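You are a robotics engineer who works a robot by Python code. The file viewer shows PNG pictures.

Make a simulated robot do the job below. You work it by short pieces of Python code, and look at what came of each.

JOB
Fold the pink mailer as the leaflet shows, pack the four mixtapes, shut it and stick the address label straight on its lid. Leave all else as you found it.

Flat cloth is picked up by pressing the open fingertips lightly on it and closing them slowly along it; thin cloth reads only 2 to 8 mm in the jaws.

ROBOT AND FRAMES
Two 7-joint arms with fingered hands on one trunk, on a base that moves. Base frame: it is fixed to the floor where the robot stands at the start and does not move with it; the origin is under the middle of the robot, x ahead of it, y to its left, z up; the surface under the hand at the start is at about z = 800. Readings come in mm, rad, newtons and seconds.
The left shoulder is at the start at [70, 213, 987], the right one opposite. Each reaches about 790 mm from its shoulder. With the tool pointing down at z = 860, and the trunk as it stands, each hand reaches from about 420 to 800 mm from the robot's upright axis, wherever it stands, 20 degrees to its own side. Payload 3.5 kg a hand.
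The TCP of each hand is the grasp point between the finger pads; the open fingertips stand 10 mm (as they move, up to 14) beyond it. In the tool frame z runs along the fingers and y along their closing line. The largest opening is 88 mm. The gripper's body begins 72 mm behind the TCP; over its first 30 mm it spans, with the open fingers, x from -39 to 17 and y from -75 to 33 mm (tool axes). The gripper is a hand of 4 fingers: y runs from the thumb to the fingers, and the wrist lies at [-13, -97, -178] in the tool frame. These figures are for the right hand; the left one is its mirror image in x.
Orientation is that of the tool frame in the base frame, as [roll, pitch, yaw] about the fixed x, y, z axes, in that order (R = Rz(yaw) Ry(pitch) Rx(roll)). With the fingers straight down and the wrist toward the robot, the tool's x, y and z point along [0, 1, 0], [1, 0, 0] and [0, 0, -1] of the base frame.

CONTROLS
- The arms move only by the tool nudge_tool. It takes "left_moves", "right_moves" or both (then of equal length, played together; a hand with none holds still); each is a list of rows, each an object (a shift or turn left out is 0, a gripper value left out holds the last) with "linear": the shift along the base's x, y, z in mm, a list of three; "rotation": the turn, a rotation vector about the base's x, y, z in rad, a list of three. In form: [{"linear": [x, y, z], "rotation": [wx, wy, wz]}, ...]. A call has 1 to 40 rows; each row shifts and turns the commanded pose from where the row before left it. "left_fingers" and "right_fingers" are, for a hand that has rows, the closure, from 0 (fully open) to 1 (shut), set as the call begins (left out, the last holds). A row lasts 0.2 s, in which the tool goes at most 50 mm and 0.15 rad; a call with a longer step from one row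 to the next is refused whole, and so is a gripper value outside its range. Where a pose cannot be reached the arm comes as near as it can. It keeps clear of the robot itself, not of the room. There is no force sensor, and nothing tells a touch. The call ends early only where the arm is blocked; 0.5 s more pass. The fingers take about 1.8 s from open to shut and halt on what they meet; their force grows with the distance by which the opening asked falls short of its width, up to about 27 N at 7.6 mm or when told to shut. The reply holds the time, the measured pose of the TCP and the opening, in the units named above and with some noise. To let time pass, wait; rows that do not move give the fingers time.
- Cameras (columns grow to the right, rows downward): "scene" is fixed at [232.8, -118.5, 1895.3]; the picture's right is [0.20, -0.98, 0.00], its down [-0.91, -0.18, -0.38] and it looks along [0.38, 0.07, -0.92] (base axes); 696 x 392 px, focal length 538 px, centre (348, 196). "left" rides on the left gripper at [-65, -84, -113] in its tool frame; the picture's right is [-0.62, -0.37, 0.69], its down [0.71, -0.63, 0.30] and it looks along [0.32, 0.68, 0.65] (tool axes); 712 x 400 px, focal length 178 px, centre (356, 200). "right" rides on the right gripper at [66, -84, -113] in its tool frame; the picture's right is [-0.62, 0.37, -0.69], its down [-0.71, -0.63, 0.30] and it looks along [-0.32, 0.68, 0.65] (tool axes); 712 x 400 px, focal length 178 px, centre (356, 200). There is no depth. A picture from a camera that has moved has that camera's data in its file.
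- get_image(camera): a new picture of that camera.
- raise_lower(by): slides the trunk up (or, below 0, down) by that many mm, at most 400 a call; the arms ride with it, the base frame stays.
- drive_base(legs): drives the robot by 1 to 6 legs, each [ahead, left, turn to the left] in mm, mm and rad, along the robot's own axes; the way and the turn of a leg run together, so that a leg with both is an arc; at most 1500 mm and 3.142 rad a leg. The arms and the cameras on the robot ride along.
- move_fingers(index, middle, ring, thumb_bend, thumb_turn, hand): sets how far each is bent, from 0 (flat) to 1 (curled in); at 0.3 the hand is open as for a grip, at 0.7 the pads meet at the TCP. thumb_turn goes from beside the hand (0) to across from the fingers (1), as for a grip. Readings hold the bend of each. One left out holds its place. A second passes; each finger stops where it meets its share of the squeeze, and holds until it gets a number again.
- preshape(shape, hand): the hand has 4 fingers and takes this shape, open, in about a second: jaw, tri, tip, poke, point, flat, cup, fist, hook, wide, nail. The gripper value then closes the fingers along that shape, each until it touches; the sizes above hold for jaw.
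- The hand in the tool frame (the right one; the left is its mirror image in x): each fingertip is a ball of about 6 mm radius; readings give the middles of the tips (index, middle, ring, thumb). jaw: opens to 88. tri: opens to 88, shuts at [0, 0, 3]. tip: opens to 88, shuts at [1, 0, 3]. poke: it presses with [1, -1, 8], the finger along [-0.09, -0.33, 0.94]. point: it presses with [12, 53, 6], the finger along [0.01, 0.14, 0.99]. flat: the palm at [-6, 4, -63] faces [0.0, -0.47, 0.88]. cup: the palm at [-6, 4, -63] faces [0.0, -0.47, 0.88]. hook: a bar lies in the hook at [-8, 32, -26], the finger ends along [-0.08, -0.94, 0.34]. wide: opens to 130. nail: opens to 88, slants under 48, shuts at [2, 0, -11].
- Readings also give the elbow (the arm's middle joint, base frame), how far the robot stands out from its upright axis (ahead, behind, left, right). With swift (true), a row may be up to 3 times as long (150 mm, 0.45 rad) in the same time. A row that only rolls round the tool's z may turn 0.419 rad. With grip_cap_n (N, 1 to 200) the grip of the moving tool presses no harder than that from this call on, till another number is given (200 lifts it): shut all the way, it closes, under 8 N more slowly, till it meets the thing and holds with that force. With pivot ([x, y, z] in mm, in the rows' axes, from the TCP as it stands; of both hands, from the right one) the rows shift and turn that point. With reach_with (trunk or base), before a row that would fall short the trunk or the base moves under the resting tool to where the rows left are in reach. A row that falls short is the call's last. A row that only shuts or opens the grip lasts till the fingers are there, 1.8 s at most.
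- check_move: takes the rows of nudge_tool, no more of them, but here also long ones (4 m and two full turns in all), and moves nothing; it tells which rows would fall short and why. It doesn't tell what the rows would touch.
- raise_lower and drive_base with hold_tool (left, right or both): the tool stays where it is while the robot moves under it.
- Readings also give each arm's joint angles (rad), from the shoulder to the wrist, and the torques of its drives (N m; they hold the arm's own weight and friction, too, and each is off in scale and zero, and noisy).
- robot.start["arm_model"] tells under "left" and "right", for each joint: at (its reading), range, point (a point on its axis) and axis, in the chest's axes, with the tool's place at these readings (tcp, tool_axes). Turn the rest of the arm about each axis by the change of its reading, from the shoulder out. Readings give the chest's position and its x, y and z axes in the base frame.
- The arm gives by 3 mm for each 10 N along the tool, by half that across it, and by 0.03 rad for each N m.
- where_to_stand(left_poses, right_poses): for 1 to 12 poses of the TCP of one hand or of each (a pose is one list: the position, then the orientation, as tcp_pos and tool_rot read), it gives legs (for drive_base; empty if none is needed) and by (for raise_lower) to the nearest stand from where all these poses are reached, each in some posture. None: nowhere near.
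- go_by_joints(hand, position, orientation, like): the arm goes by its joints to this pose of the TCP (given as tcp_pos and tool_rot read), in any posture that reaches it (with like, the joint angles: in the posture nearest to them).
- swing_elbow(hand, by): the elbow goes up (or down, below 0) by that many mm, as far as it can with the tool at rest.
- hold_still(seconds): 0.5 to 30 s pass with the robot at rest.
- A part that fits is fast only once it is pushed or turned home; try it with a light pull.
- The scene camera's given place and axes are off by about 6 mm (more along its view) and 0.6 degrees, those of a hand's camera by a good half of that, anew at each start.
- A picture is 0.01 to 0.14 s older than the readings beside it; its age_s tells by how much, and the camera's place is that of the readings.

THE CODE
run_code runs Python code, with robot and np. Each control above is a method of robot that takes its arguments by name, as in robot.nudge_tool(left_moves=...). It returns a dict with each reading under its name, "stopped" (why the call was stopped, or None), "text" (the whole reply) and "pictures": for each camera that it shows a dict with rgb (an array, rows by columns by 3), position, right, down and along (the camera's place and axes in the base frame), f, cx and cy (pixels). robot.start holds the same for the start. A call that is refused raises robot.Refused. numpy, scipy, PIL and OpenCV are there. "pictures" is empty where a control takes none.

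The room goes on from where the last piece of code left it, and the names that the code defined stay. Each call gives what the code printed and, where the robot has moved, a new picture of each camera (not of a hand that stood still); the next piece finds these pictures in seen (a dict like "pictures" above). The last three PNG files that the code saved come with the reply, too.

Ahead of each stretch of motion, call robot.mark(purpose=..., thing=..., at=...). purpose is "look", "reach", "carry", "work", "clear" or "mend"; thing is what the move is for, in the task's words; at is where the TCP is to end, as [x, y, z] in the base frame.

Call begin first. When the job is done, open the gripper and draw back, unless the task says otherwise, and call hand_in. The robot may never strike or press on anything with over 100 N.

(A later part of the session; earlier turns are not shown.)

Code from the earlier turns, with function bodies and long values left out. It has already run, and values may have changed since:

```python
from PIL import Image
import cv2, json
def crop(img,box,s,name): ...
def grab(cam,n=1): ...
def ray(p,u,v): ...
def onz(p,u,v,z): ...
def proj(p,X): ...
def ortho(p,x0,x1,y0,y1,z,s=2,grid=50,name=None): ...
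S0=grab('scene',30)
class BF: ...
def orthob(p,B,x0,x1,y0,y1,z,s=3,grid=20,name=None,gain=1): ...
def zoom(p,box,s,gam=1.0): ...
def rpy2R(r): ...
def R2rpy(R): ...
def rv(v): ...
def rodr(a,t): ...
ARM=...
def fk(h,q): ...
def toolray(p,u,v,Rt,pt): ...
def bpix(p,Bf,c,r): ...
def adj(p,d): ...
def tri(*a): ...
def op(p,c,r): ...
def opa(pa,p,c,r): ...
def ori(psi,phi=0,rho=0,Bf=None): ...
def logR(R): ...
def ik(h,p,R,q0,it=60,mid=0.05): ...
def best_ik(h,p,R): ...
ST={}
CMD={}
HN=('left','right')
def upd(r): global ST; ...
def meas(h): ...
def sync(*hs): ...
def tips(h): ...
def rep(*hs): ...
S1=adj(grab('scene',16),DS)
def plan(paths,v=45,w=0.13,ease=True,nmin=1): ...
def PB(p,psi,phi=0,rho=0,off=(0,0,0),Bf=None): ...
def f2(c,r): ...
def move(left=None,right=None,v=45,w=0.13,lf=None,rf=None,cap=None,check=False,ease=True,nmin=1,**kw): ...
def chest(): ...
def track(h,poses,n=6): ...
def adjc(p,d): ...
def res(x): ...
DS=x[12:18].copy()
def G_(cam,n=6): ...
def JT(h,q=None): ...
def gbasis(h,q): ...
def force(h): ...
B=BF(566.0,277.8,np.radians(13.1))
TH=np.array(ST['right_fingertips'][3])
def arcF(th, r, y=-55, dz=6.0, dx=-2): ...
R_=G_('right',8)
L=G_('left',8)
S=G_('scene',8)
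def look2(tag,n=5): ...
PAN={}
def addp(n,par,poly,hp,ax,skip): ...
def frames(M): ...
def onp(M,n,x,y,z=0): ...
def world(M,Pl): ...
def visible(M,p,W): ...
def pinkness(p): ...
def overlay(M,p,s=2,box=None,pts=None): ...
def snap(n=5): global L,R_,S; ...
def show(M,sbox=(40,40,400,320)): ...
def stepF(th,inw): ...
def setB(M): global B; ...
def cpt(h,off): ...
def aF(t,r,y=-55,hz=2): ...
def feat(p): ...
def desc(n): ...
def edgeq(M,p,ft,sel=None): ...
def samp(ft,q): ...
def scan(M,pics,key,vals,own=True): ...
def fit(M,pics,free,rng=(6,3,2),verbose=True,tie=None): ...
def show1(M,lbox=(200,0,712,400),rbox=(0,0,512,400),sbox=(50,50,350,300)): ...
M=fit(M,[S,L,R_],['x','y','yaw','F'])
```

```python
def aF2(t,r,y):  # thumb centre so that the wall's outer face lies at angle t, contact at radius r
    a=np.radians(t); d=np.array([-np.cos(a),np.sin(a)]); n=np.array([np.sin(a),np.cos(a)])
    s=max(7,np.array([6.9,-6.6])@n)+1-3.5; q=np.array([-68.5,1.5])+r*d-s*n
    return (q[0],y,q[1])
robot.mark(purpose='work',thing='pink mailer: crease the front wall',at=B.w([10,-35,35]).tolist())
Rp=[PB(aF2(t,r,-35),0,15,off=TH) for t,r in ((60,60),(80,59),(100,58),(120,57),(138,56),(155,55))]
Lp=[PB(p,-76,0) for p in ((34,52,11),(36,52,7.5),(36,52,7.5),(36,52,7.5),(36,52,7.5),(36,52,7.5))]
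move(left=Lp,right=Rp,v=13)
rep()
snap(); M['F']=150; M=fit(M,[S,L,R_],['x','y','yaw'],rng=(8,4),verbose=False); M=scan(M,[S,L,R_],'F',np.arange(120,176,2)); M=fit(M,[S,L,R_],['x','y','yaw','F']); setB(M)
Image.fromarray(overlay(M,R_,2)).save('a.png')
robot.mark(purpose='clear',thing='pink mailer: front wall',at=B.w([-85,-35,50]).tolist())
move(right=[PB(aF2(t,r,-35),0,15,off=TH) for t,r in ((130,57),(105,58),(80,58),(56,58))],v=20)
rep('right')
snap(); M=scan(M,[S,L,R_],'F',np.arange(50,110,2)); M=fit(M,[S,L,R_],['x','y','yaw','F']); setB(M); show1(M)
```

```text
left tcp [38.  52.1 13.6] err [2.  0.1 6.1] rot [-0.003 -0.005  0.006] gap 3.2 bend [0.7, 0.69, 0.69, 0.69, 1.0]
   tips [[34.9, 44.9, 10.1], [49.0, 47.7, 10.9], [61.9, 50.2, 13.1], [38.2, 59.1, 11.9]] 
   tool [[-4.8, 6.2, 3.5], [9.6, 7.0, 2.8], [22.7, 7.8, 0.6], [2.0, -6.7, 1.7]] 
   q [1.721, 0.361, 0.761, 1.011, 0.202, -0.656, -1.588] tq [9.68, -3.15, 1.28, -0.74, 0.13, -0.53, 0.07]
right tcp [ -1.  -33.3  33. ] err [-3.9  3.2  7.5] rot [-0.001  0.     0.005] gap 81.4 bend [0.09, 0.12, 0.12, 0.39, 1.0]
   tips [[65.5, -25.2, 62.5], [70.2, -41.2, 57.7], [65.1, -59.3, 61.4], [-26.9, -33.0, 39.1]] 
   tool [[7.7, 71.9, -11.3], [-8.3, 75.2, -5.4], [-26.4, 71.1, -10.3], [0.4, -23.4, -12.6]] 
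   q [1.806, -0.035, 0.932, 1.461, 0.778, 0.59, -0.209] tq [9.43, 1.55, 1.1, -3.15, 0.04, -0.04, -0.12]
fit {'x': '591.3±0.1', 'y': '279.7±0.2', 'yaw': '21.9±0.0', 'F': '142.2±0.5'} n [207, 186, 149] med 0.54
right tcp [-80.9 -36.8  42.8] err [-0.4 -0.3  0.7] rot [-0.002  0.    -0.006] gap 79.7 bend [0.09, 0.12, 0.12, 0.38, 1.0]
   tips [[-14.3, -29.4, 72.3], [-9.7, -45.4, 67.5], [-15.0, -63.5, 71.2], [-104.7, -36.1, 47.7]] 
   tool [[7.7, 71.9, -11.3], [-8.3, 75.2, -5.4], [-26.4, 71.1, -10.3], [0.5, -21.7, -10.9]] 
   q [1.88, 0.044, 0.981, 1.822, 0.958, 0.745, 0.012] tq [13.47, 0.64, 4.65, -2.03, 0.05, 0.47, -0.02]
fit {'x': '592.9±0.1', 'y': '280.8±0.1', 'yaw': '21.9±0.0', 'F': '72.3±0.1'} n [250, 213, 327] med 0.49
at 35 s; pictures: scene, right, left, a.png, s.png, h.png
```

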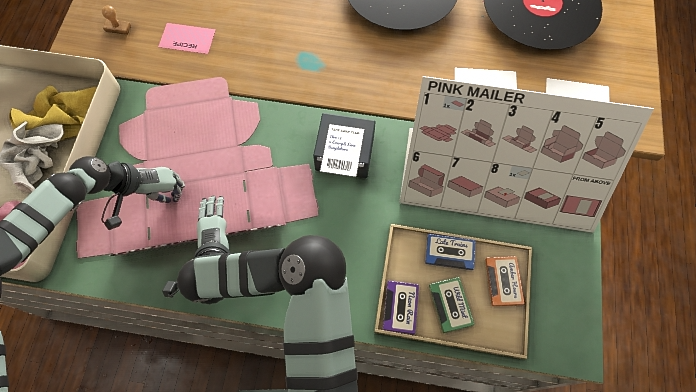

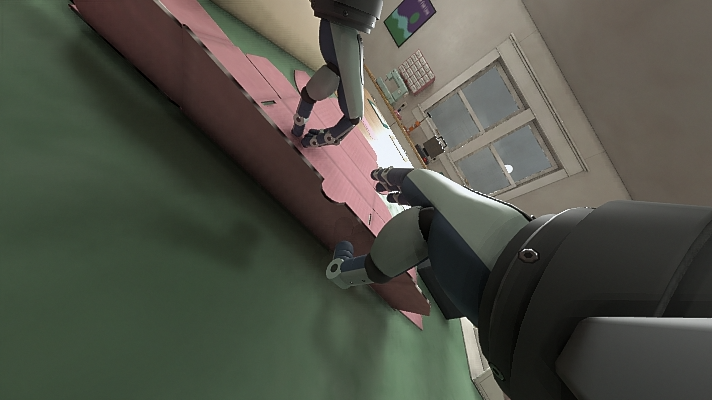

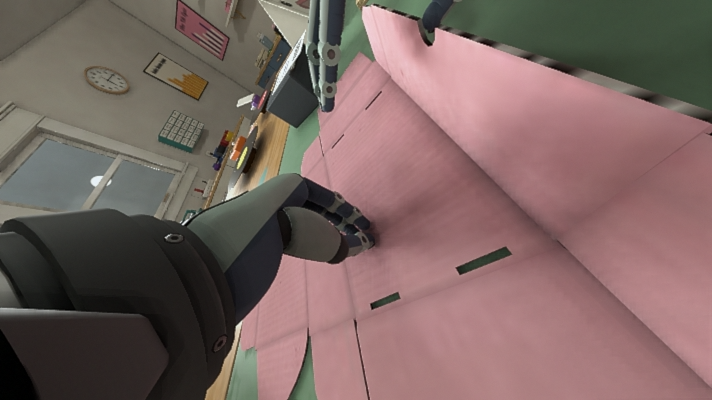

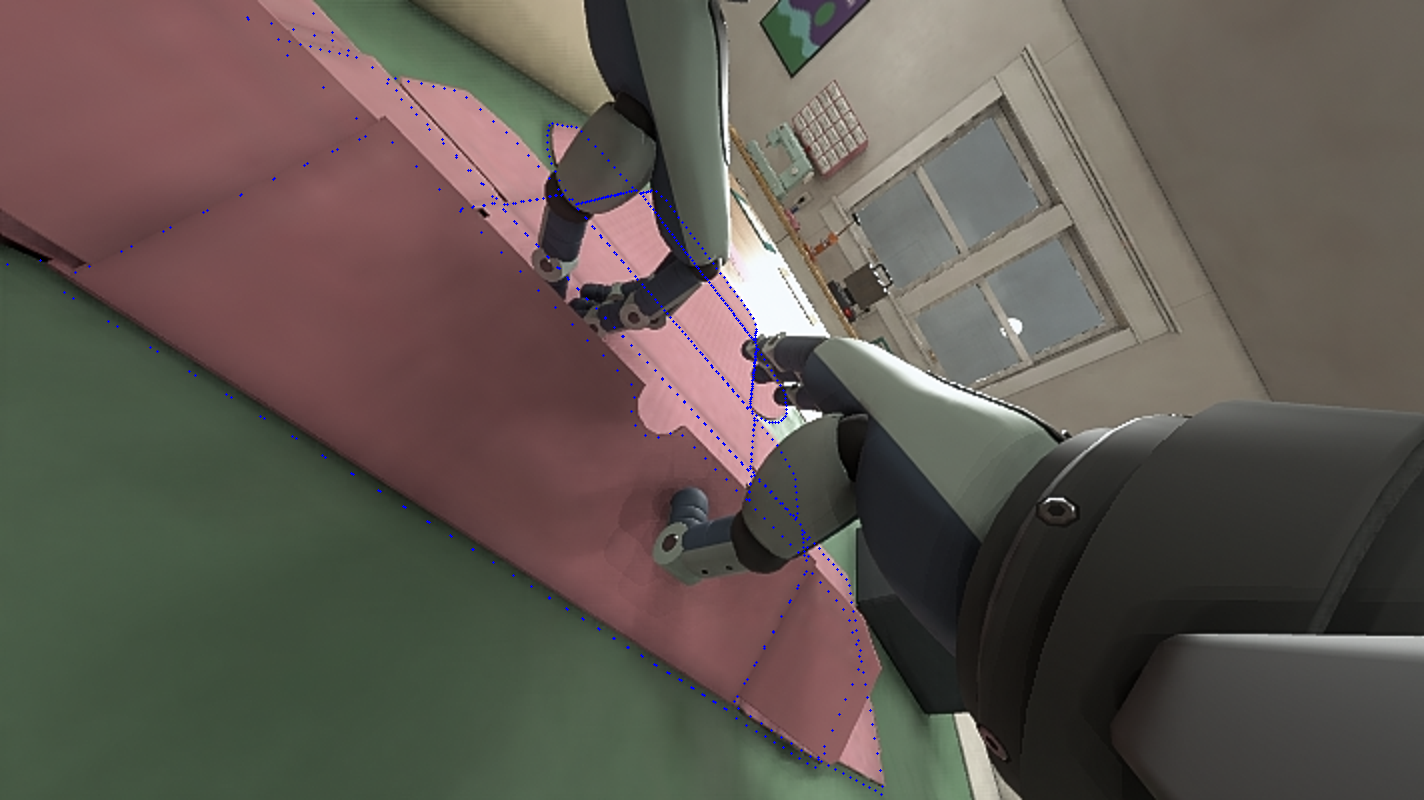

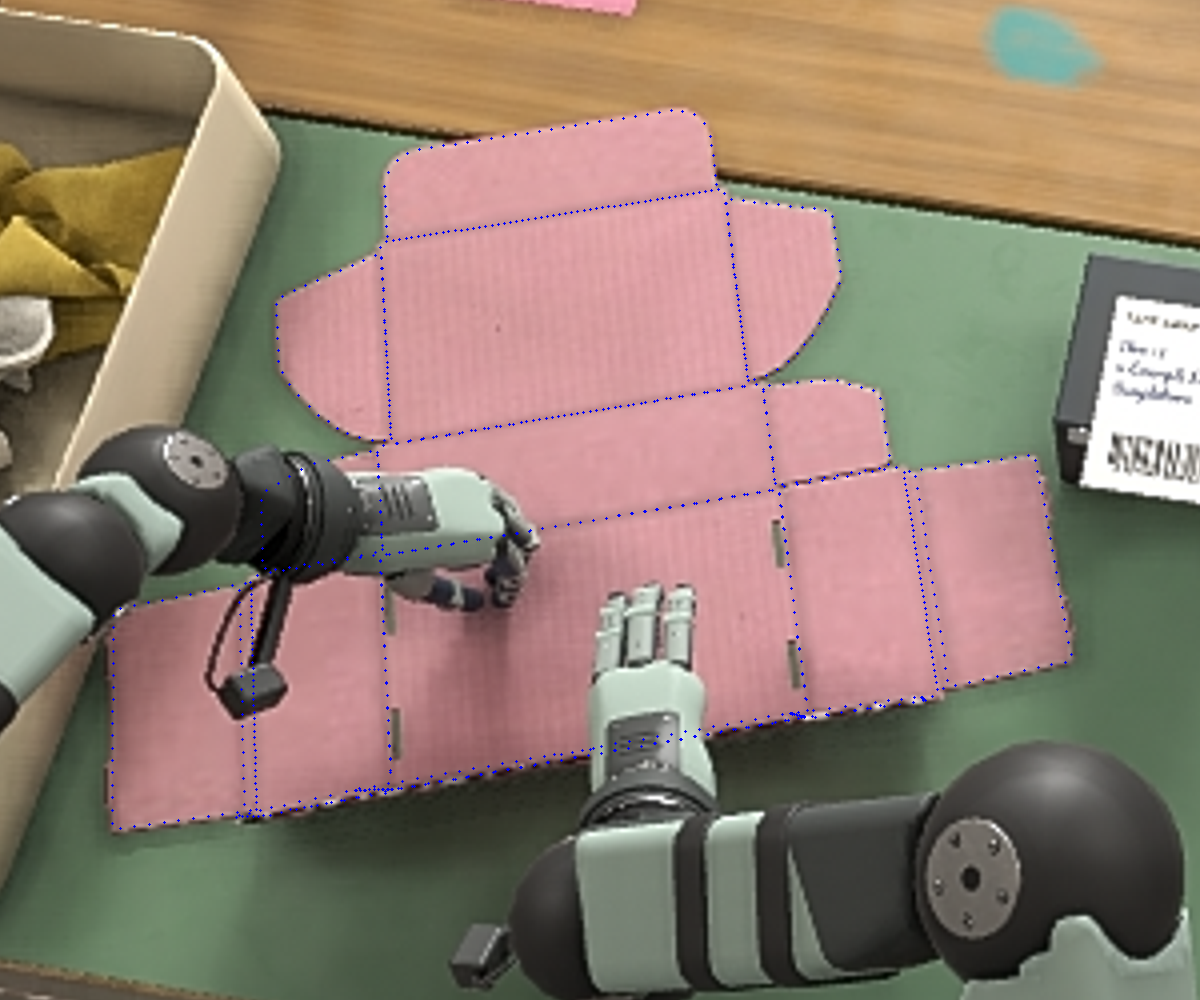

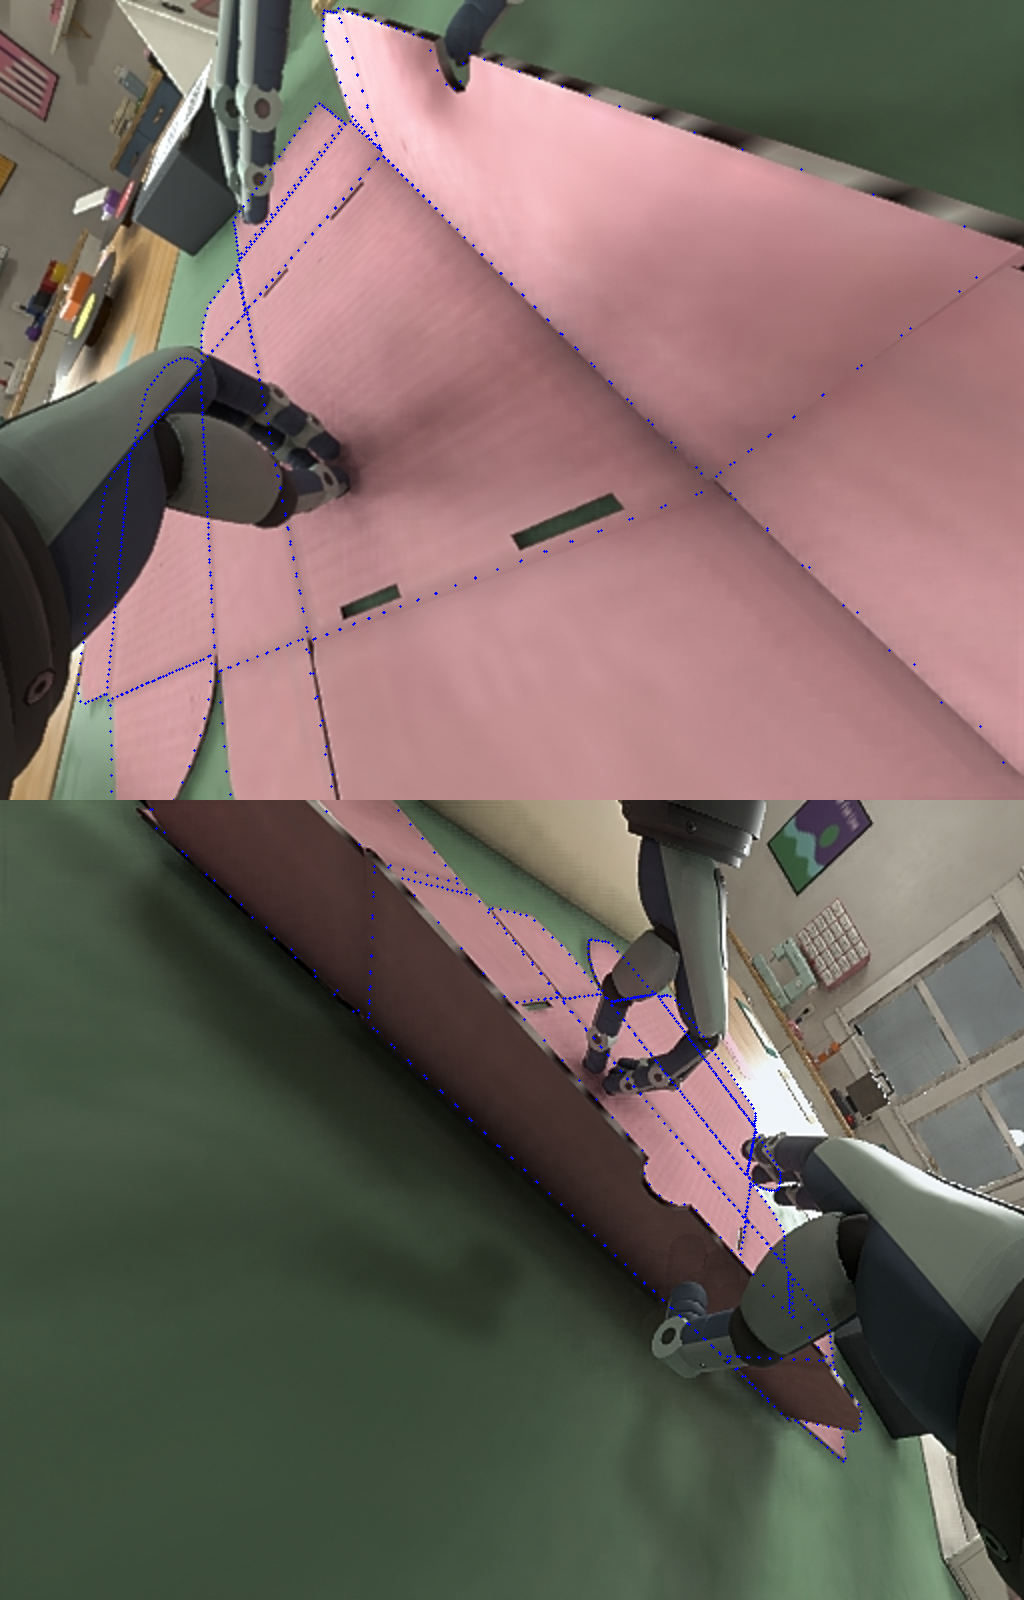

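```python
M=fit(M,[S,L,R_],['x','y','yaw','F','eFL','eFR'])
upd(robot.hold_still(seconds=3))
snap(); M=fit(M,[S,L,R_],['x','y','yaw','F','eFL','eFR']); setB(M)
```

```text
fit {'x': '592.9±0.1', 'y': '280.9±0.1', 'yaw': '21.8±0.0', 'F': '72.2±0.1', 'eFL': '-2.2±0.3', 'eFR': '-2.0±0.3'} n [251, 214, 327] med 0.48
fit {'x': '592.9±0.1', 'y': '280.8±0.1', 'yaw': '21.9±0.0', 'F': '72.2±0.1', 'eFL': '-2.0±0.3', 'eFR': '-2.0±0.3'} n [239, 214, 327] med 0.48
at 38 s; pictures: scene
```

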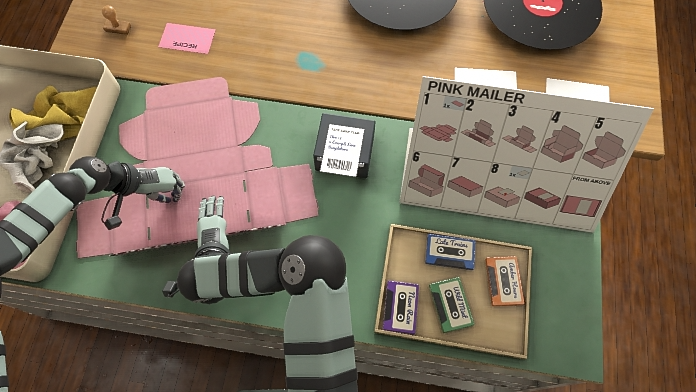

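```python
FT_=np.array([-9,87,-15.])
def padK(K,r,y,psi,phi,Bf,back=8,off=None):
    Q=rodr(np.array([0,-1.,0]),np.radians(K)); p=np.array([68.5,0,1])+Q@np.array([r,y,-back])
    R=Bf.R@Q@ori(psi,phi); return Bf.w(p)-R@(FT_ if off is None else off),R
B0=BF(0,0,0,0)
for D,sh in ((480,311),(480,230),(450,311),(450,230)):
    print('D',D,'sh',sh); Bt=BF(D,0,0,-sh); q=ARM['right']['at']
    for K,r,y,psi,phi in ((8,135,-110,50,25),(30,125,-100,62,36),(60,115,-100,82,38),(90,105,-100,95,38),(115,100,-100,97,38),(135,100,-100,97,38)):
        p,R=padK(K,r,y,psi,phi,Bt); r_=best_ik('right',p,R)
        print('   K',K,None if r_ is None else (round(float(r_[3]),2),r_[0].round(1).tolist(),Bt.l(r_[4][3]).round().tolist(),Bt.l(r_[4][5]).round().tolist()))
    for n,(p,R) in dict(pinch=PB((-82,30,45),0,15,Bf=Bt),pinch2=PB((-82,-20,45),0,10,Bf=Bt),hold=PB((15,10,8),-10,5,off=FT_*[-1,1,1],Bf=Bt),hold2=PB((15,10,8),-30,5,off=FT_*[-1,1,1],Bf=Bt)).items():
        r_=best_ik('left',p,R); print('   ',n,None if r_ is None else (round(float(r_[3]),2),r_[0].round(1).tolist()))
S1=adj(dict(S1,**{k:S0[k] for k in ('position','right','down','along')}),DS)
print('tray',[onz(S1,*u,820).round() for u in ((392,225),(375,331),(532,247),(527,357))])
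```

```text
D 480 sh 311
   K 8 (0.82, [1.4, 0.5, 0.6, 1.0, -0.6, -0.2, -1.4], [-156.0, -350.0, 252.0], [46.0, -293.0, 60.0])
   K 30 (0.42, [1.0, 0.4, 1.5, 0.5, -0.6, -0.9, -2.0], [-180.0, -305.0, 151.0], [72.0, -318.0, 21.0])
   K 60 (0.32, [1.1, 0.4, 1.6, 0.4, -0.5, -1.3, -2.6], [-162.0, -301.0, 178.0], [104.0, -343.0, 78.0])
   K 90 (0.54, [1.0, 0.8, 2.0, 1.1, 0.6, -0.9, 2.4], [-208.0, -402.0, 207.0], [61.0, -344.0, 131.0])
   K 115 (0.72, [1.0, 1.0, 1.8, 1.5, -0.0, -0.9, 2.3], [-254.0, -445.0, 216.0], [6.0, -343.0, 119.0])
   K 135 (0.96, [1.0, 1.1, 1.6, 1.5, -0.3, -0.9, 2.0], [-270.0, -455.0, 215.0], [-31.0, -343.0, 90.0])
    pinch (0.01, [2.1, -0.4, 0.8, 2.3, 1.3, 0.6, 1.2])
    pinch2 (0.05, [2.1, -0.4, 1.0, 2.1, 1.3, 0.5, 0.9])
    hold (0.37, [1.9, -0.0, 0.9, 2.1, 1.1, 0.8, 0.4])
    hold2 (0.32, [1.8, 0.5, 0.9, 2.2, 0.5, 0.8, -0.7])
D 480 sh 230
   K 8 (0.94, [1.7, 0.6, 0.6, 1.3, -0.5, -0.2, -1.4], [-163.0, -374.0, 240.0], [46.0, -293.0, 60.0])
   K 30 (0.59, [1.3, 0.6, 1.0, 0.9, -0.9, -0.5, -1.7], [-168.0, -361.0, 148.0], [72.0, -318.0, 21.0])
   K 60 (0.52, [1.3, 0.5, 1.2, 0.6, -0.9, -1.0, -2.1], [-159.0, -342.0, 144.0], [104.0, -343.0, 78.0])
   K 90 (0.46, [1.2, 0.9, 2.1, 1.3, 0.6, -0.9, 2.5], [-213.0, -421.0, 158.0], [61.0, -344.0, 131.0])
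   K 115 (0.57, [1.2, 1.1, 1.8, 1.6, 0.0, -0.8, 2.4], [-260.0, -461.0, 172.0], [6.0, -343.0, 119.0])
   K 135 (0.79, [1.2, 1.2, 1.5, 1.7, -0.3, -0.8, 2.2], [-279.0, -473.0, 176.0], [-31.0, -343.0, 90.0])
    pinch (0.09, [2.4, -0.2, 1.0, 2.4, 1.2, 0.4, 1.0])
    pinch2 (0.17, [2.4, -0.2, 1.1, 2.2, 1.2, 0.3, 0.8])
    hold (0.25, [2.2, -0.0, 1.0, 2.3, 1.0, 0.6, 0.5])
    hold2 (0.2, [2.0, 0.5, 1.0, 2.3, 0.7, 0.6, -0.5])
D 450 sh 311
   K 8 (0.81, [1.5, 0.6, 0.6, 1.2, -0.7, -0.1, -1.5], [-133.0, -368.0, 267.0], [46.0, -293.0, 60.0])
   K 30 (0.55, [1.0, 0.5, 1.1, 0.7, -0.9, -0.6, -1.8], [-157.0, -343.0, 168.0], [72.0, -318.0, 21.0])
   K 60 (0.49, [1.1, 0.5, 1.3, 0.6, -1.0, -1.1, -2.2], [-146.0, -335.0, 179.0], [104.0, -343.0, 78.0])
   K 90 (0.52, [1.0, 0.9, 2.0, 1.3, 0.4, -0.9, 2.5], [-206.0, -428.0, 208.0], [61.0, -344.0, 131.0])
   K 115 (0.69, [1.0, 1.1, 1.7, 1.6, -0.1, -0.8, 2.3], [-242.0, -461.0, 226.0], [6.0, -343.0, 119.0])
   K 135 (0.84, [1.0, 1.1, 1.5, 1.7, -0.4, -0.8, 2.0], [-253.0, -468.0, 229.0], [-31.0, -343.0, 90.0])
    pinch None
    pinch2 None
    hold (0.24, [1.9, -0.2, 0.8, 2.2, 1.2, 0.8, 0.6])
    hold2 (0.23, [1.8, 0.4, 0.9, 2.3, 0.5, 0.9, -0.6])
D 450 sh 230
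   K 8 (0.95, [1.8, 0.7, 0.5, 1.5, -0.5, -0.1, -1.5], [-146.0, -391.0, 251.0], [46.0, -293.0, 60.0])
   K 30 (0.58, [1.4, 0.7, 0.9, 1.1, -0.9, -0.4, -1.8], [-149.0, -386.0, 170.0], [72.0, -318.0, 21.0])
   K 60 (0.45, [1.4, 0.7, 0.9, 0.9, -1.0, -0.8, -2.1], [-142.0, -379.0, 178.0], [104.0, -343.0, 78.0])
   K 90 (0.35, [1.1, 1.0, 2.0, 1.5, 0.4, -0.8, 2.7], [-210.0, -444.0, 159.0], [61.0, -344.0, 131.0])
   K 115 (0.55, [1.2, 1.2, 1.7, 1.7, -0.1, -0.7, 2.5], [-251.0, -475.0, 183.0], [6.0, -343.0, 119.0])
   K 135 (0.67, [1.4, 1.2, 1.2, 1.8, -0.5, -0.7, 2.2], [-259.0, -482.0, 201.0], [-31.0, -343.0, 90.0])
    pinch (0.0, [2.5, -0.3, 1.1, 2.5, 1.3, 0.4, 1.2])
    pinch2 (0.11, [2.4, -0.3, 1.2, 2.3, 1.2, 0.2, 1.0])
    hold (0.15, [2.2, -0.1, 1.0, 2.4, 1.1, 0.6, 0.7])
    hold2 (0.09, [2.1, 0.4, 1.0, 2.4, 0.8, 0.7, -0.3])
tray [array([ 631., -139.,  820.]), array([ 408., -142.,  820.]), array([ 640., -434.,  820.]), array([ 416., -438.,  820.])]
at 38 s; pictures: none, as the robot has not moved
```

```python
def sideview(p,h,x,s=4):
    pt,Rt=meas(h); ys=np.arange(-150,110,1/s); zs=np.arange(-200,20,1/s); Z,Y=np.meshgrid(zs,ys,indexing='ij')
    uv=proj(p,pt+np.stack([np.full_like(Y,x),Y,Z],-1)@Rt.T).astype(np.float32)
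    im=cv2.remap((255*(p['rgb']/255.)**0.6).astype(np.uint8),uv[...,0]-.5,uv[...,1]-.5,cv2.INTER_CUBIC)
    for y in range(-140,110,20):
        cv2.putText(im,str(y),(int((y+150)*s)-12,12),0,0.45,(255,255,0),1)
        for z in range(-200,20,20): cv2.drawMarker(im,(int((y+150)*s),int((z+200)*s)),(0,0,255),cv2.MARKER_CROSS,7,1)
    for z in range(-180,20,20): cv2.putText(im,str(z),(2,int((z+200)*s)+4),0,0.45,(255,255,0),1)
    print(h,'cam in tool',((np.array(p['position'])-pt)@Rt).round())
    return im
Image.fromarray(sideview(R_,'left',-5)).save('a.png'); Image.fromarray(sideview(L,'right',10)).save('b.png')
```

```text
left cam in tool [-224.  -20. -118.]
right cam in tool [161.  47. -73.]
at 38 s; pictures: a.png, b.png
```

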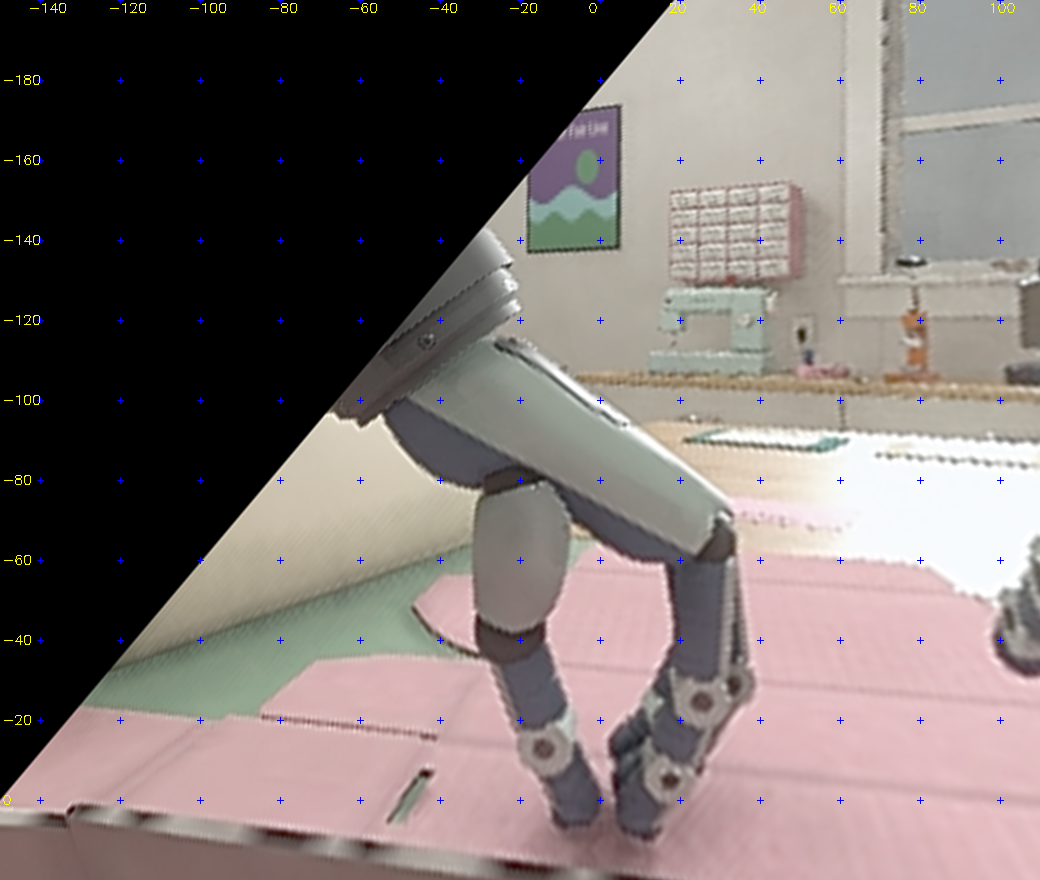

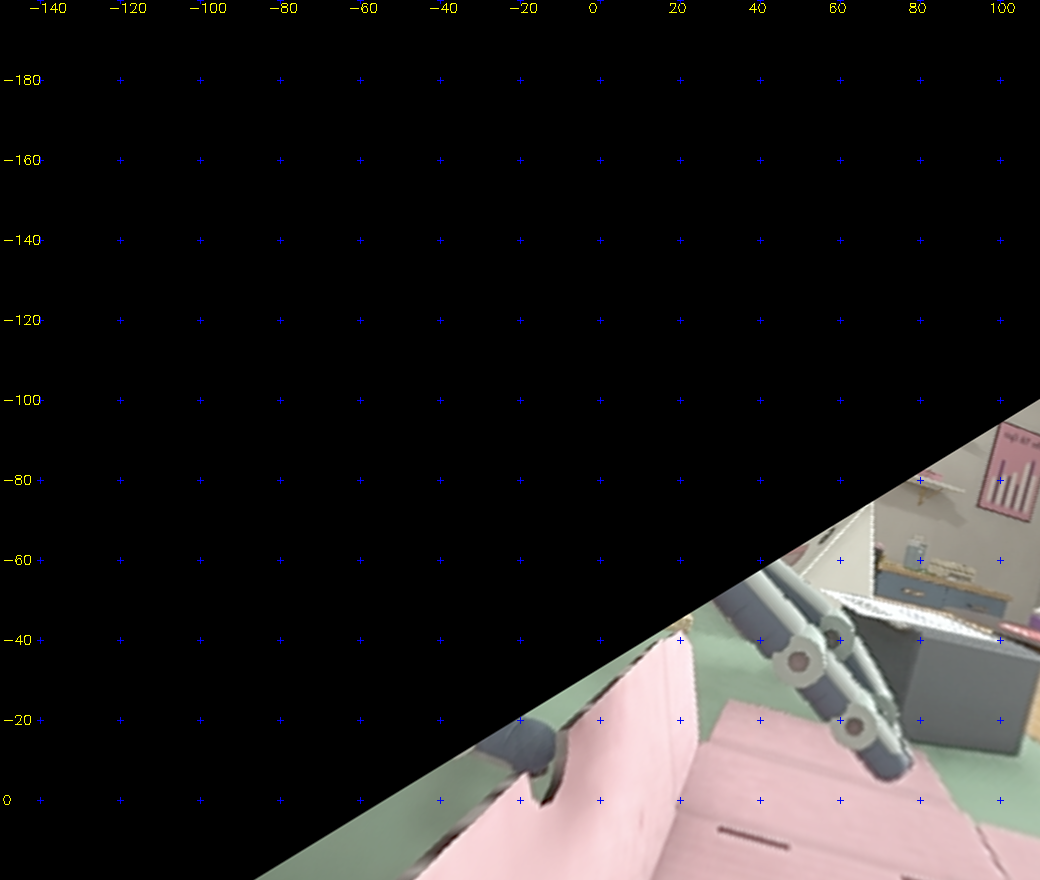

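```python
def twolink(a,b,l1,l2,side):
    d=b-a; L_=np.linalg.norm(d); u=d/L_; L_=min(L_,l1+l2-1e-3); t=(l1*l1-l2*l2+L_*L_)/(2*L_); hh=np.sqrt(max(0,l1*l1-t*t))
    n=np.array([0,u[2],-u[1]]); n/=np.linalg.norm(n); return a+u*t+side*n*hh
def handsph(h,tp):
    sg=1 if h=='right' else -1; tp=np.array(tp,float)*[sg,1,1]; out=[]
    def cap(n,a,b,r1,r2=None):
        a=np.array(a,float);b=np.array(b,float); k=max(2,int(np.linalg.norm(b-a)/6)+1)
        for t in np.linspace(0,1,k): out.append((n,a+(b-a)*t,r1+((r2 or r1)-r1)*t))
    for x in (6,-10,-28): cap('palm',(x,-35,-102),(x,22,-68),11,10)
    cap('palm',(-25,-36,-92),(3,-36,-92),13)
    for i,(n,mc,l1,l2) in enumerate((('idx',(9,26,-63),39,34),('mid',(-9,27,-65),42,36),('rng',(-27,24,-65),40,34))):
        mc=np.array(mc,float); pip=twolink(mc,tp[i],l1,l2,1); cap(n,mc,pip,7.5,7); cap(n,pip,tp[i],7,6.3)
    tb=np.array([3,-21,-79.]); mc=twolink(tb,tp[3],39,46,-1); cap('thumb',tb,mc,11.5,10); ip=twolink(mc,tp[3],28,20,-1); cap('thumb',mc,ip,8,7.5); cap('thumb',ip,tp[3],7.5,7)
    cap('flange',(-13,-58,-127),(-13,-97,-178),34,43); cap('cam',(20,-68,-130),(66,-90,-120),8); out.append(('cam',np.array([69,-91,-120.]),18))
    return [o[0] for o in out],np.array([o[1] for o in out])*[sg,1,1],np.array([o[2] for o in out])
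def polydist(Pl,poly):
    a=poly; b=np.roll(poly,-1,0); d=b-a; w=Pl[:,None,:2]-a[None]; t=np.clip((w*d).sum(-1)/(d*d).sum(-1),0,1)
    de=np.linalg.norm(w-t[...,None]*d,axis=-1).min(1)
    y=Pl[:,1][:,None]; cr=((a[:,1]>y)!=(b[:,1]>y))&(Pl[:,0][:,None]<a[:,0]+(y-a[:,1])*d[:,0]/np.where(d[:,1]==0,1e-9,d[:,1]))
    ins=cr.sum(1)%2==1; return np.hypot(np.where(ins,0,de),Pl[:,2]+1)-1
OBS={'disp':([700,-62,800],[845,58,874]),'basket':([395,540,800],[870,1000,890]),'tray':([405,-440,800],[642,-136,822]),'leaf':([690,-560,800],[900,-140,1090]),'table':([372,-590,700],[1300,1000,799.5])}
def clear(Mx,poses,tps,arms=None,thr=12,skip=()):
    T=frames(Mx); out={}; SPH={}
    for h,(p,R) in poses.items():
        nm,c,r=handsph(h,tps[h]); W=p+c@R.T; nm=list(nm)
        if arms and h in arms:
            P_=arms[h]; ex=[P_[5]+(P_[4]-P_[5])*t for t in (.5,1)]+[P_[4]+(P_[3]-P_[4])*t for t in np.linspace(.2,1,6)]
            W=np.vstack([W,ex]); r=np.r_[r,[45]*7,55]; nm+=['arm']*8
        nm=np.array(nm); SPH[h]=(nm,W,r)
        ds={n:polydist((W-T[n][1])@T[n][0],PAN[n]['poly'])-r for n in PAN}
        for n,(lo,hi) in OBS.items(): ds[n]=np.linalg.norm(W-np.clip(W,lo,hi),axis=1)-r
        for n,d in ds.items():
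            if n in skip: continue
            for part in set(nm[d<thr]): out[h[0]+'.'+part+'/'+n]=int(round(d[nm==part].min()))
    if len(SPH)==2:
        (n1,W1,r1),(n2,W2,r2)=SPH['left'],SPH['right']; d=np.linalg.norm(W1[:,None]-W2[None],axis=-1)-r1[:,None]-r2[None]; i,j=np.unravel_index(d.argmin(),d.shape)
        if d[i,j]<thr+15: out['l.%s/r.%s'%(n1[i],n2[j])]=int(d[i,j])
    return dict(sorted(out.items(),key=lambda a:a[1]))
def sim(seq,tps,thr=10,skip=(),start=None,n=5,q0=None):
    """seq: [(M,{hand:pose})]; follows with my IK from the present joints and lists tight clearances"""
    c,C=chest(); q={h:np.array(ST[h+'_joint angles']) for h in HN}; cur=dict(start or CMD)
    if q0: q.update(q0)
    for k,(Mx,ps) in enumerate(seq):
        arms={}; txt=''
        for h,(p,R) in ps.items():
            p0,R0_=cur[h]; mm=9; nn=max(n,int(np.linalg.norm(logR(R@R0_.T))/0.12))
            for t in np.linspace(0,1,nn+1)[1:]:
                q[h],e,er,m,P_=ik(h,C.T@(p0+(p-p0)*t-c),C.T@rv(logR(R@R0_.T)*t)@R0_,q[h],it=14,mid=0.03); mm=min(mm,m if e<2 and er<.02 else -max(e,er*100))
            cur[h]=(p,R); arms[h]=P_@C.T+c; txt+=' %s m=%.2f %s'%(h[0],mm,q[h].round(1).tolist())
        print(k,txt,'\n      ',clear(Mx,ps,tps,arms,thr,skip))
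    return q,cur
FLATR=np.array([[8,72,-11],[-9,76,-6],[-26,71,-10],[36,-5,-38.]]); FLATL=FLATR*[-1,1,1]
JAWR=np.array([[5,49,2],[-9,50,3],[-23,50,0],[0,-50,1.]]); SHUTR=np.array([[5,6,3],[-9,6,3],[-23,6,0],[0,-7,3.]])
fdir=np.array([0,.64,.77])
def palm(psi,s,roll):  # fingers along yaw psi, slanting s down; roll 0 palm down, 180 palm up
    R=ori(psi,50-s); return R@rv(fdir*np.radians(roll))
def upK(K,r,y,psi,s,roll,Bf,back=8):
    Q=rodr(np.array([0,-1.,0]),np.radians(K)); p=np.array([68.5,0,1])+Q@np.array([r,y,-back])
    R=Bf.R@Q@palm(psi,s,roll); return Bf.w(p)-R@FLATR[1],R
Mt=dict(M,x=487,y=187,yaw=12.4,eFL=0,eFR=0); Bt=BF(487,187,np.radians(12.4))
hold=PB((22,0,8),-20,0,off=FLATL[1],Bf=Bt)
seq=[(Mt,{'right':(Bt.w((60,-230,90)),Bt.R@palm(55,25,90))})]
for K,r,y,psi,s,ro in ((10,135,-115,55,26,180),(30,125,-108,65,12,180),(60,115,-105,82,4,180),(90,110,-105,92,4,180),(115,105,-105,95,4,180),(135,105,-105,95,4,180)):
    seq.append((dict(Mt,K=K),{'right':upK(K,r,y,psi,s,ro,Bt),'left':hold}))
sim(seq,{'right':FLATR,'left':FLATL});
```

```text
0  r m=0.55 [1.7, 1.1, 0.9, 1.5, -0.0, -0.6, -0.2] 
       {}
1  r m=1.00 [1.3, 0.8, 1.4, 1.3, -0.1, -0.4, 1.2] l m=0.42 [1.8, 0.2, 1.0, 2.1, 0.9, 0.7, -0.2] 
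       {'l.thumb/F': -9, 'r.idx/dR': -8, 'r.rng/dR': -7, 'r.mid/dR': -7, 'r.idx/disp': -7, 'r.palm/disp': 0, 'l.mid/base': 0, 'r.rng/lid': 2, 'l.mid/table': 2, 'l.rng/base': 4, 'l.idx/base': 5, 'l.rng/table': 6, 'r.thumb/disp': 7, 'l.idx/table': 7, 'r.mid/lid': 9}
2  r m=0.87 [1.1, 0.7, 1.4, 1.0, -0.6, -0.8, 1.1] l m=0.42 [1.8, 0.2, 1.0, 2.1, 0.9, 0.7, -0.2] 
       {'l.thumb/F': -9, 'r.mid/dR': -5, 'r.rng/dR': -3, 'r.idx/dR': -2, 'r.rng/lid': 0, 'l.mid/base': 0, 'r.arm/tray': 2, 'l.mid/table': 2, 'r.mid/lid': 3, 'r.idx/disp': 4, 'l.rng/base': 4, 'l.idx/base': 5, 'l.rng/table': 6, 'l.idx/table': 7}
3  r m=0.68 [1.1, 0.6, 1.5, 0.7, -0.8, -1.3, 0.8] l m=0.41 [1.9, 0.2, 1.0, 2.1, 0.9, 0.7, -0.2] 
       {'l.thumb/F': -9, 'r.rng/dR': -2, 'r.idx/dR': 0, 'r.mid/dR': 0, 'l.mid/base': 0, 'r.mid/lid': 1, 'r.arm/tray': 1, 'r.rng/lid': 2, 'l.mid/table': 2, 'l.rng/base': 4, 'l.idx/base': 5, 'l.rng/table': 6, 'r.idx/lid': 7, 'l.idx/table': 7}
4  r m=0.51 [1.4, 0.8, 0.9, 1.2, -1.0, -1.1, 0.2] l m=0.41 [1.9, 0.2, 1.0, 2.1, 0.9, 0.7, -0.2] 
       {'l.thumb/F': -9, 'r.rng/dR': -2, 'r.idx/dR': -1, 'r.mid/dR': 0, 'l.mid/base': 0, 'r.mid/lid': 1, 'l.mid/table': 2, 'l.rng/base': 4, 'r.idx/lid': 5, 'r.rng/lid': 5, 'l.idx/base': 5, 'l.rng/table': 6, 'l.idx/table': 7}
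5  r m=0.52 [1.5, 0.9, 0.7, 1.4, -0.9, -0.9, -0.4] l m=0.41 [1.9, 0.2, 1.0, 2.1, 0.9, 0.7, -0.2] 
       {'l.thumb/F': -9, 'r.rng/dR': -3, 'r.idx/dR': -2, 'r.mid/dR': -1, 'r.mid/lid': 0, 'l.mid/base': 0, 'l.mid/table': 2, 'r.idx/lid': 4, 'l.rng/base': 4, 'r.rng/lid': 5, 'l.idx/base': 5, 'l.rng/table': 6, 'l.idx/table': 7}
6  r m=0.56 [1.4, 0.9, 0.7, 1.5, -0.9, -0.9, -0.9] l m=0.41 [1.9, 0.2, 1.0, 2.1, 0.9, 0.7, -0.2] 
       {'l.flange/tuck': -20, 'l.arm/tuck': -12, 'l.thumb/F': -9, 'r.rng/dR': -3, 'r.idx/dR': -2, 'l.flange/lid': -2, 'r.mid/dR': -1, 'r.flange/tray': -1, 'r.mid/lid': 0, 'r.arm/tray': 0, 'l.mid/base': 0, 'l.mid/table': 2, 'r.idx/lid': 3, 'l.rng/base': 4, 'r.rng/lid': 5, 'l.idx/base': 5, 'l.palm/lid': 6, 'l.rng/table': 6, 'l.rng/K': 7, 'l.rng/lid': 7, 'l.idx/table': 7}
at 38 s; pictures: none, as the robot has not moved
```

```python
_chest=chest; CH=[None]
def chest():
    if CH[0] is not None: return CH[0]
    return np.array(ST['chest position']),np.array(ST['chest axes']).T
def hyp(x,y,hd,z): CH[0]=(np.array([x,y,z],float),rv([0,0,np.radians(hd)]))
def tilt(Mt,tau,F):
    Bt=BF(Mt['x'],Mt['y'],np.radians(Mt['yaw'])); c=Bt.w((-68.5+68.5*np.cos(np.radians(tau)),0,2+68.5*np.sin(np.radians(tau))))
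    return dict(Mt,x=c[0],y=c[1],z=c[2],ry=-tau,F=F)
def wallp(al,r,y): a=np.radians(al); return (-68.5-r*np.cos(a),y,1+r*np.sin(a))
SHUTL=SHUTR*[-1,1,1]
for (rx,ry_,hd,zs),(bx,by,yw) in (((20,83,12.4,1112),(475,225,5)),((-35,130,8,1112),(475,225,5)),((-35,130,8,1060),(475,225,5))):
    print('=====',rx,ry_,hd,zs); hyp(rx,ry_,hd,zs)
    Mt=dict(M,x=bx,y=by,yaw=yw,eFL=0,eFR=0); Bt=BF(bx,by,np.radians(yw))
    hold=PB((-26,0,10),-5,3,Bf=Bt)
    seq=[(Mt,{'right':(Bt.w((60,-230,90)),Bt.R@palm(65,25,90)),'left':PB(wallp(72,54,-30),0,8,Bf=Bt)}),
         (tilt(Mt,9,44),{'right':upK(6,135,-125,70,22,180,Bt,back=0),'left':PB(wallp(35,54,-30),0,22,Bf=Bt)})]
    for K,r,y,psi,s,ro in ((30,128,-112,74,16,180),(60,120,-108,88,7,180),(90,118,-108,95,2,180),(132,118,-108,97,-8,180)):
        seq.append((dict(Mt,K=K),{'right':upK(K,r,y,psi,s,ro,Bt),'left':hold}))
    sim(seq,{'right':FLATR,'left':SHUTL},skip=('base',),thr=8)
CH[0]=None
```

```text
===== 20 83 12.4 1112
0  r m=0.53 [1.7, 1.2, 0.9, 1.7, -0.0, -0.5, -0.2] l m=0.17 [2.1, -0.1, 1.0, 2.3, 1.3, 0.7, 0.8] 
       {'l.thumb/F': -1, 'l.idx/F': -1, 'l.rng/F': -1, 'l.mid/F': -1}
1  r m=0.85 [1.3, 0.7, 1.3, 1.2, -0.1, -0.6, 1.2] l m=-68.06 [1.9, -0.4, 0.7, 2.4, 1.5, 0.7, 1.9] 
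       {'l.idx/F': -4, 'l.mid/F': -4, 'l.rng/F': -2, 'l.thumb/F': -1, 'r.thumb/disp': 4, 'r.idx/disp': 4}
2  r m=1.05 [1.2, 0.8, 1.3, 1.3, -0.4, -0.6, 0.9] l m=-21.77 [2.0, 0.2, 0.8, 2.1, 0.8, 0.7, 0.0] 
       {'r.mid/dR': -6, 'r.idx/dR': -5, 'r.rng/dR': -5, 'l.thumb/table': 0, 'l.idx/table': 2, 'l.mid/table': 2, 'r.rng/lid': 5, 'l.rng/table': 5, 'r.mid/lid': 6}
3  r m=0.86 [1.3, 0.8, 1.1, 1.3, -0.6, -0.8, 0.5] l m=0.41 [1.9, 0.2, 0.8, 2.1, 0.8, 0.7, -0.0] 
       {'r.idx/dR': -2, 'r.rng/dR': -2, 'r.mid/dR': -1, 'l.thumb/table': 0, 'l.idx/table': 2, 'l.mid/table': 2, 'r.mid/lid': 3, 'l.rng/table': 5, 'r.rng/lid': 6}
4  r m=0.83 [1.6, 0.9, 0.8, 1.6, -0.6, -0.8, -0.1] l m=0.41 [1.9, 0.2, 0.9, 2.1, 0.8, 0.7, -0.0] 
       {'r.rng/dR': -2, 'r.idx/dR': 0, 'r.mid/dR': 0, 'l.thumb/table': 0, 'l.idx/table': 2, 'l.mid/table': 2, 'r.mid/lid': 3, 'l.rng/table': 5, 'r.idx/lid': 7}
5  r m=0.72 [1.8, 0.9, 0.5, 1.8, -0.6, -0.7, -1.0] l m=0.41 [1.9, 0.2, 0.9, 2.1, 0.9, 0.7, -0.0] 
       {'l.flange/tuck': -16, 'l.arm/tuck': -15, 'l.palm/lid': -7, 'l.flange/lid': -5, 'l.mid/lid': -5, 'l.rng/lid': -4, 'r.rng/dR': -2, 'l.idx/lid': -2, 'r.mid/dR': -1, 'r.idx/dR': 0, 'l.thumb/table': 0, 'r.mid/lid': 2, 'l.idx/table': 2, 'l.mid/table': 2, 'l.rng/table': 5, 'r.idx/lid': 6}
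===== -35 130 8 1112
0  r m=0.67 [1.6, 1.0, 1.0, 1.3, -0.0, -0.7, -0.2] l m=0.19 [2.0, -0.1, 1.0, 2.1, 1.3, 0.6, 0.6] 
       {'l.thumb/F': -1, 'l.idx/F': -1, 'l.rng/F': -1, 'l.mid/F': -1}
1  r m=0.36 [1.3, 0.4, 1.5, 0.4, 0.2, -1.0, 1.1] l m=-25.55 [2.0, -0.4, 0.8, 2.2, 1.5, 0.7, 1.4] 
       {'l.idx/F': -4, 'l.mid/F': -4, 'l.rng/F': -2, 'l.thumb/F': -1, 'r.thumb/disp': 4, 'r.idx/disp': 4}
2  r m=0.53 [1.2, 0.6, 1.6, 0.8, -0.2, -0.9, 0.8] l m=0.01 [1.9, 0.1, 0.8, 1.9, 0.8, 0.5, 0.0] 
       {'r.mid/dR': -6, 'r.idx/dR': -5, 'r.rng/dR': -5, 'l.thumb/table': 0, 'l.idx/table': 2, 'l.mid/table': 2, 'r.rng/lid': 5, 'l.rng/table': 5, 'r.mid/lid': 6}
3  r m=0.72 [1.2, 0.6, 1.4, 0.8, -0.5, -1.2, 0.5] l m=0.50 [1.9, 0.1, 0.9, 1.9, 0.9, 0.6, -0.0] 
       {'r.idx/dR': -2, 'r.rng/dR': -2, 'r.mid/dR': -1, 'l.thumb/table': 0, 'l.idx/table': 2, 'l.mid/table': 2, 'r.mid/lid': 3, 'l.rng/table': 5, 'r.rng/lid': 6}
4  r m=0.73 [1.4, 0.7, 1.1, 1.1, -0.7, -1.1, 0.2] l m=0.53 [1.9, 0.1, 0.9, 1.9, 0.9, 0.6, -0.0] 
       {'r.rng/dR': -2, 'r.idx/dR': 0, 'r.mid/dR': 0, 'l.thumb/table': 0, 'l.idx/table': 2, 'l.mid/table': 2, 'r.mid/lid': 3, 'l.rng/table': 5, 'r.idx/lid': 7}
5  r m=0.62 [1.6, 0.8, 0.6, 1.4, -0.8, -0.9, -0.7] l m=0.55 [1.9, 0.2, 0.9, 1.9, 0.9, 0.6, -0.0] 
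       {'l.flange/tuck': -16, 'l.arm/tuck': -12, 'l.palm/lid': -7, 'l.flange/lid': -5, 'l.mid/lid': -5, 'l.rng/lid': -4, 'r.rng/dR': -2, 'l.idx/lid': -2, 'r.mid/dR': -1, 'r.idx/dR': 0, 'l.thumb/table': 0, 'r.mid/lid': 2, 'l.idx/table': 2, 'l.mid/table': 2, 'l.rng/table': 5, 'r.idx/lid': 6}
===== -35 130 8 1060
0  r m=0.70 [1.7, 1.0, 1.1, 1.4, 0.1, -0.7, -0.2] l m=0.25 [2.2, -0.0, 1.1, 2.2, 1.2, 0.4, 0.6] 
       {'l.thumb/F': -1, 'l.idx/F': -1, 'l.rng/F': -1, 'l.mid/F': -1}
1  r m=0.64 [1.4, 0.5, 1.5, 0.7, 0.3, -0.9, 1.1] l m=-7.45 [2.2, -0.4, 0.9, 2.3, 1.5, 0.6, 1.2] 
       {'l.idx/F': -4, 'l.mid/F': -4, 'l.rng/F': -2, 'l.thumb/F': -1, 'r.thumb/disp': 4, 'r.idx/disp': 4}
2  r m=0.74 [1.3, 0.7, 1.5, 1.0, -0.1, -0.8, 0.9] l m=0.08 [2.1, 0.1, 0.9, 2.0, 0.9, 0.4, 0.0] 
       {'r.mid/dR': -6, 'r.idx/dR': -5, 'r.rng/dR': -5, 'l.thumb/table': 0, 'l.idx/table': 2, 'l.mid/table': 2, 'r.rng/lid': 5, 'l.rng/table': 5, 'r.mid/lid': 6}
3  r m=0.86 [1.3, 0.7, 1.4, 0.9, -0.4, -1.1, 0.6] l m=0.53 [2.1, 0.1, 0.9, 2.0, 0.9, 0.4, 0.0] 
       {'r.idx/dR': -2, 'r.rng/dR': -2, 'r.mid/dR': -1, 'l.thumb/table': 0, 'l.idx/table': 2, 'l.mid/table': 2, 'r.mid/lid': 3, 'l.rng/table': 5, 'r.rng/lid': 6}
4  r m=0.85 [1.5, 0.8, 1.1, 1.2, -0.6, -1.1, 0.1] l m=0.55 [2.0, 0.2, 0.9, 2.0, 0.9, 0.5, 0.0] 
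       {'r.rng/dR': -2, 'r.idx/dR': 0, 'r.mid/dR': 0, 'l.thumb/table': 0, 'l.idx/table': 2, 'l.mid/table': 2, 'r.mid/lid': 3, 'l.rng/table': 5, 'r.idx/lid': 7}
5  r m=0.75 [1.8, 0.8, 0.6, 1.5, -0.7, -0.9, -0.7] l m=0.55 [2.0, 0.2, 0.9, 2.0, 0.9, 0.5, 0.0] 
       {'l.flange/tuck': -16, 'l.arm/tuck': -9, 'l.palm/lid': -7, 'l.flange/lid': -5, 'l.mid/lid': -5, 'l.rng/lid': -4, 'r.rng/dR': -2, 'l.idx/lid': -2, 'r.mid/dR': -1, 'r.idx/dR': 0, 'l.thumb/table': 0, 'r.mid/lid': 2, 'l.idx/table': 2, 'l.mid/table': 2, 'l.rng/table': 5, 'r.idx/lid': 6}
at 38 s; pictures: none, as the robot has not moved
```

```python
bx,by,yw=480,215,6; Mt=dict(M,x=bx,y=by,yaw=yw,eFL=0,eFR=0); Bt=BF(bx,by,np.radians(yw))
for (rx,ry_,hd,zs) in ((-35,140,8,1112),(-50,150,6,1070),(-30,100,12.4,1112)):
  for yp in (45,75):
    print('=====',rx,ry_,hd,zs,yp); hyp(rx,ry_,hd,zs)
    seq=[(M,{'left':PB(wallp(72,54,yp),0,8)}),(Mt,{'left':PB(wallp(72,54,yp),0,8,Bf=Bt)}),
         (tilt(Mt,9,44),{'left':PB(wallp(35,54,yp),0,16,Bf=Bt)}),(Mt,{'left':PB((-26,10,10),-5,3,Bf=Bt)})]
    sim(seq,{'right':FLATR,'left':SHUTL},skip=('base','F','table'),thr=8)
CH[0]=None
```

```text
===== -35 140 8 1112 45
0  l m=0.26 [1.9, 0.2, 1.0, 1.7, 1.2, 0.5, 0.3] 
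       {}
1  l m=0.29 [2.1, 0.0, 0.9, 2.2, 1.1, 0.6, 0.5] 
       {}
2  l m=0.05 [2.1, -0.3, 0.7, 2.3, 1.3, 0.8, 1.2] 
       {}
3  l m=0.20 [1.9, 0.0, 0.8, 1.9, 0.8, 0.5, 0.1] 
       {}
===== -35 140 8 1112 75
0  l m=0.29 [1.9, 0.2, 1.0, 1.8, 1.2, 0.6, 0.2] 
       {'l.rng/eFL': 5}
1  l m=0.23 [2.1, 0.1, 0.8, 2.3, 1.1, 0.7, 0.5] 
       {'l.rng/eFL': 5}
2  l m=0.10 [2.1, -0.3, 0.6, 2.4, 1.3, 0.9, 1.2] 
       {'l.rng/eFL': 5}
3  l m=0.23 [1.9, 0.0, 0.8, 1.9, 0.8, 0.5, 0.1] 
       {}
===== -50 150 6 1070 45
0  l m=0.28 [2.0, 0.1, 1.0, 1.7, 1.2, 0.4, 0.3] 
       {}
1  l m=0.28 [2.2, 0.1, 0.9, 2.2, 1.1, 0.5, 0.5] 
       {}
2  l m=0.16 [2.2, -0.2, 0.8, 2.4, 1.2, 0.7, 1.0] 
       {}
3  l m=0.25 [2.0, 0.1, 0.9, 1.9, 0.9, 0.4, 0.1] 
       {}
===== -50 150 6 1070 75
0  l m=0.30 [2.0, 0.2, 0.9, 1.8, 1.2, 0.4, 0.3] 
       {'l.rng/eFL': 5}
1  l m=0.22 [2.2, 0.2, 0.9, 2.3, 1.0, 0.5, 0.4] 
       {'l.rng/eFL': 5}
2  l m=0.09 [2.2, -0.2, 0.7, 2.4, 1.2, 0.8, 1.0] 
       {'l.rng/eFL': 5}
3  l m=0.19 [2.1, 0.1, 0.9, 1.9, 0.9, 0.4, 0.1] 
       {}
===== -30 100 12.4 1112 45
0  l m=0.33 [1.9, 0.2, 1.0, 1.7, 1.1, 0.6, 0.1] 
       {}
1  l m=0.28 [2.1, 0.2, 0.9, 2.2, 1.1, 0.7, 0.3] 
       {}
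2  l m=0.18 [2.0, -0.2, 0.7, 2.3, 1.3, 0.9, 1.0] 
       {}
3  l m=0.26 [1.9, 0.1, 0.8, 1.9, 0.8, 0.5, -0.1] 
       {}
===== -30 100 12.4 1112 75
0  l m=0.36 [1.9, 0.3, 1.0, 1.8, 1.1, 0.6, 0.1] 
       {'l.rng/eFL': 5}
1  l m=0.24 [2.0, 0.3, 0.9, 2.3, 1.0, 0.7, 0.2] 
       {'l.rng/eFL': 5}
2  l m=0.14 [2.0, -0.1, 0.7, 2.4, 1.2, 1.0, 0.9] 
       {'l.rng/eFL': 5}
3  l m=0.23 [1.9, 0.1, 0.8, 1.9, 0.8, 0.5, -0.1] 
       {}
at 38 s; pictures: none, as the robot has not moved
```

```python
Bt=BF(480,215,np.radians(7)); Mt=dict(M,x=480,y=215,yaw=7,eFL=0,eFR=0); M.update(eFL=0,eFR=0)
def tps(): return {h:np.array(ST[h+'_fingertips']) for h in HN}
sh=np.array([-50,20,0.])
Rw=Bt.R@palm(58,25,70)
Rp=[PB((-106,-50,92),6,15,off=TH),PB((-80,-190,125),25,18,-15,off=TH),(Bt.w((20,-275,105))-sh,Rw)]
Lp=[PB((20,48,50),-72,0),PB((-15,30,88),-42,4),(PB((-95,40,92),0,10)[0]-sh,ori(2,10,0,B))]
sim([(M,{'left':l,'right':r}) for l,r in zip(Lp,Rp)],tps(),thr=10)
move(left=Lp,right=Rp,check=True)
```

```text
0  l m=0.77 [1.8, 0.4, 0.8, 1.2, 0.3, -0.5, -1.5] r m=0.48 [2.0, 0.2, 1.0, 1.9, 0.8, 0.7, -0.2] 
       {}
1  l m=0.85 [2.0, 0.5, 0.9, 1.7, 0.5, 0.1, -1.0] r m=0.53 [2.1, 0.7, 0.8, 2.0, 0.4, 0.5, -1.1] 
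       {}
2  l m=0.30 [2.0, 0.1, 1.0, 1.8, 1.2, 0.5, 0.3] r m=0.55 [1.8, 1.3, 0.9, 1.6, 0.1, -0.6, -0.6] 
       {}
18 rows; every row is in reach
at 38 s; pictures: scene
```

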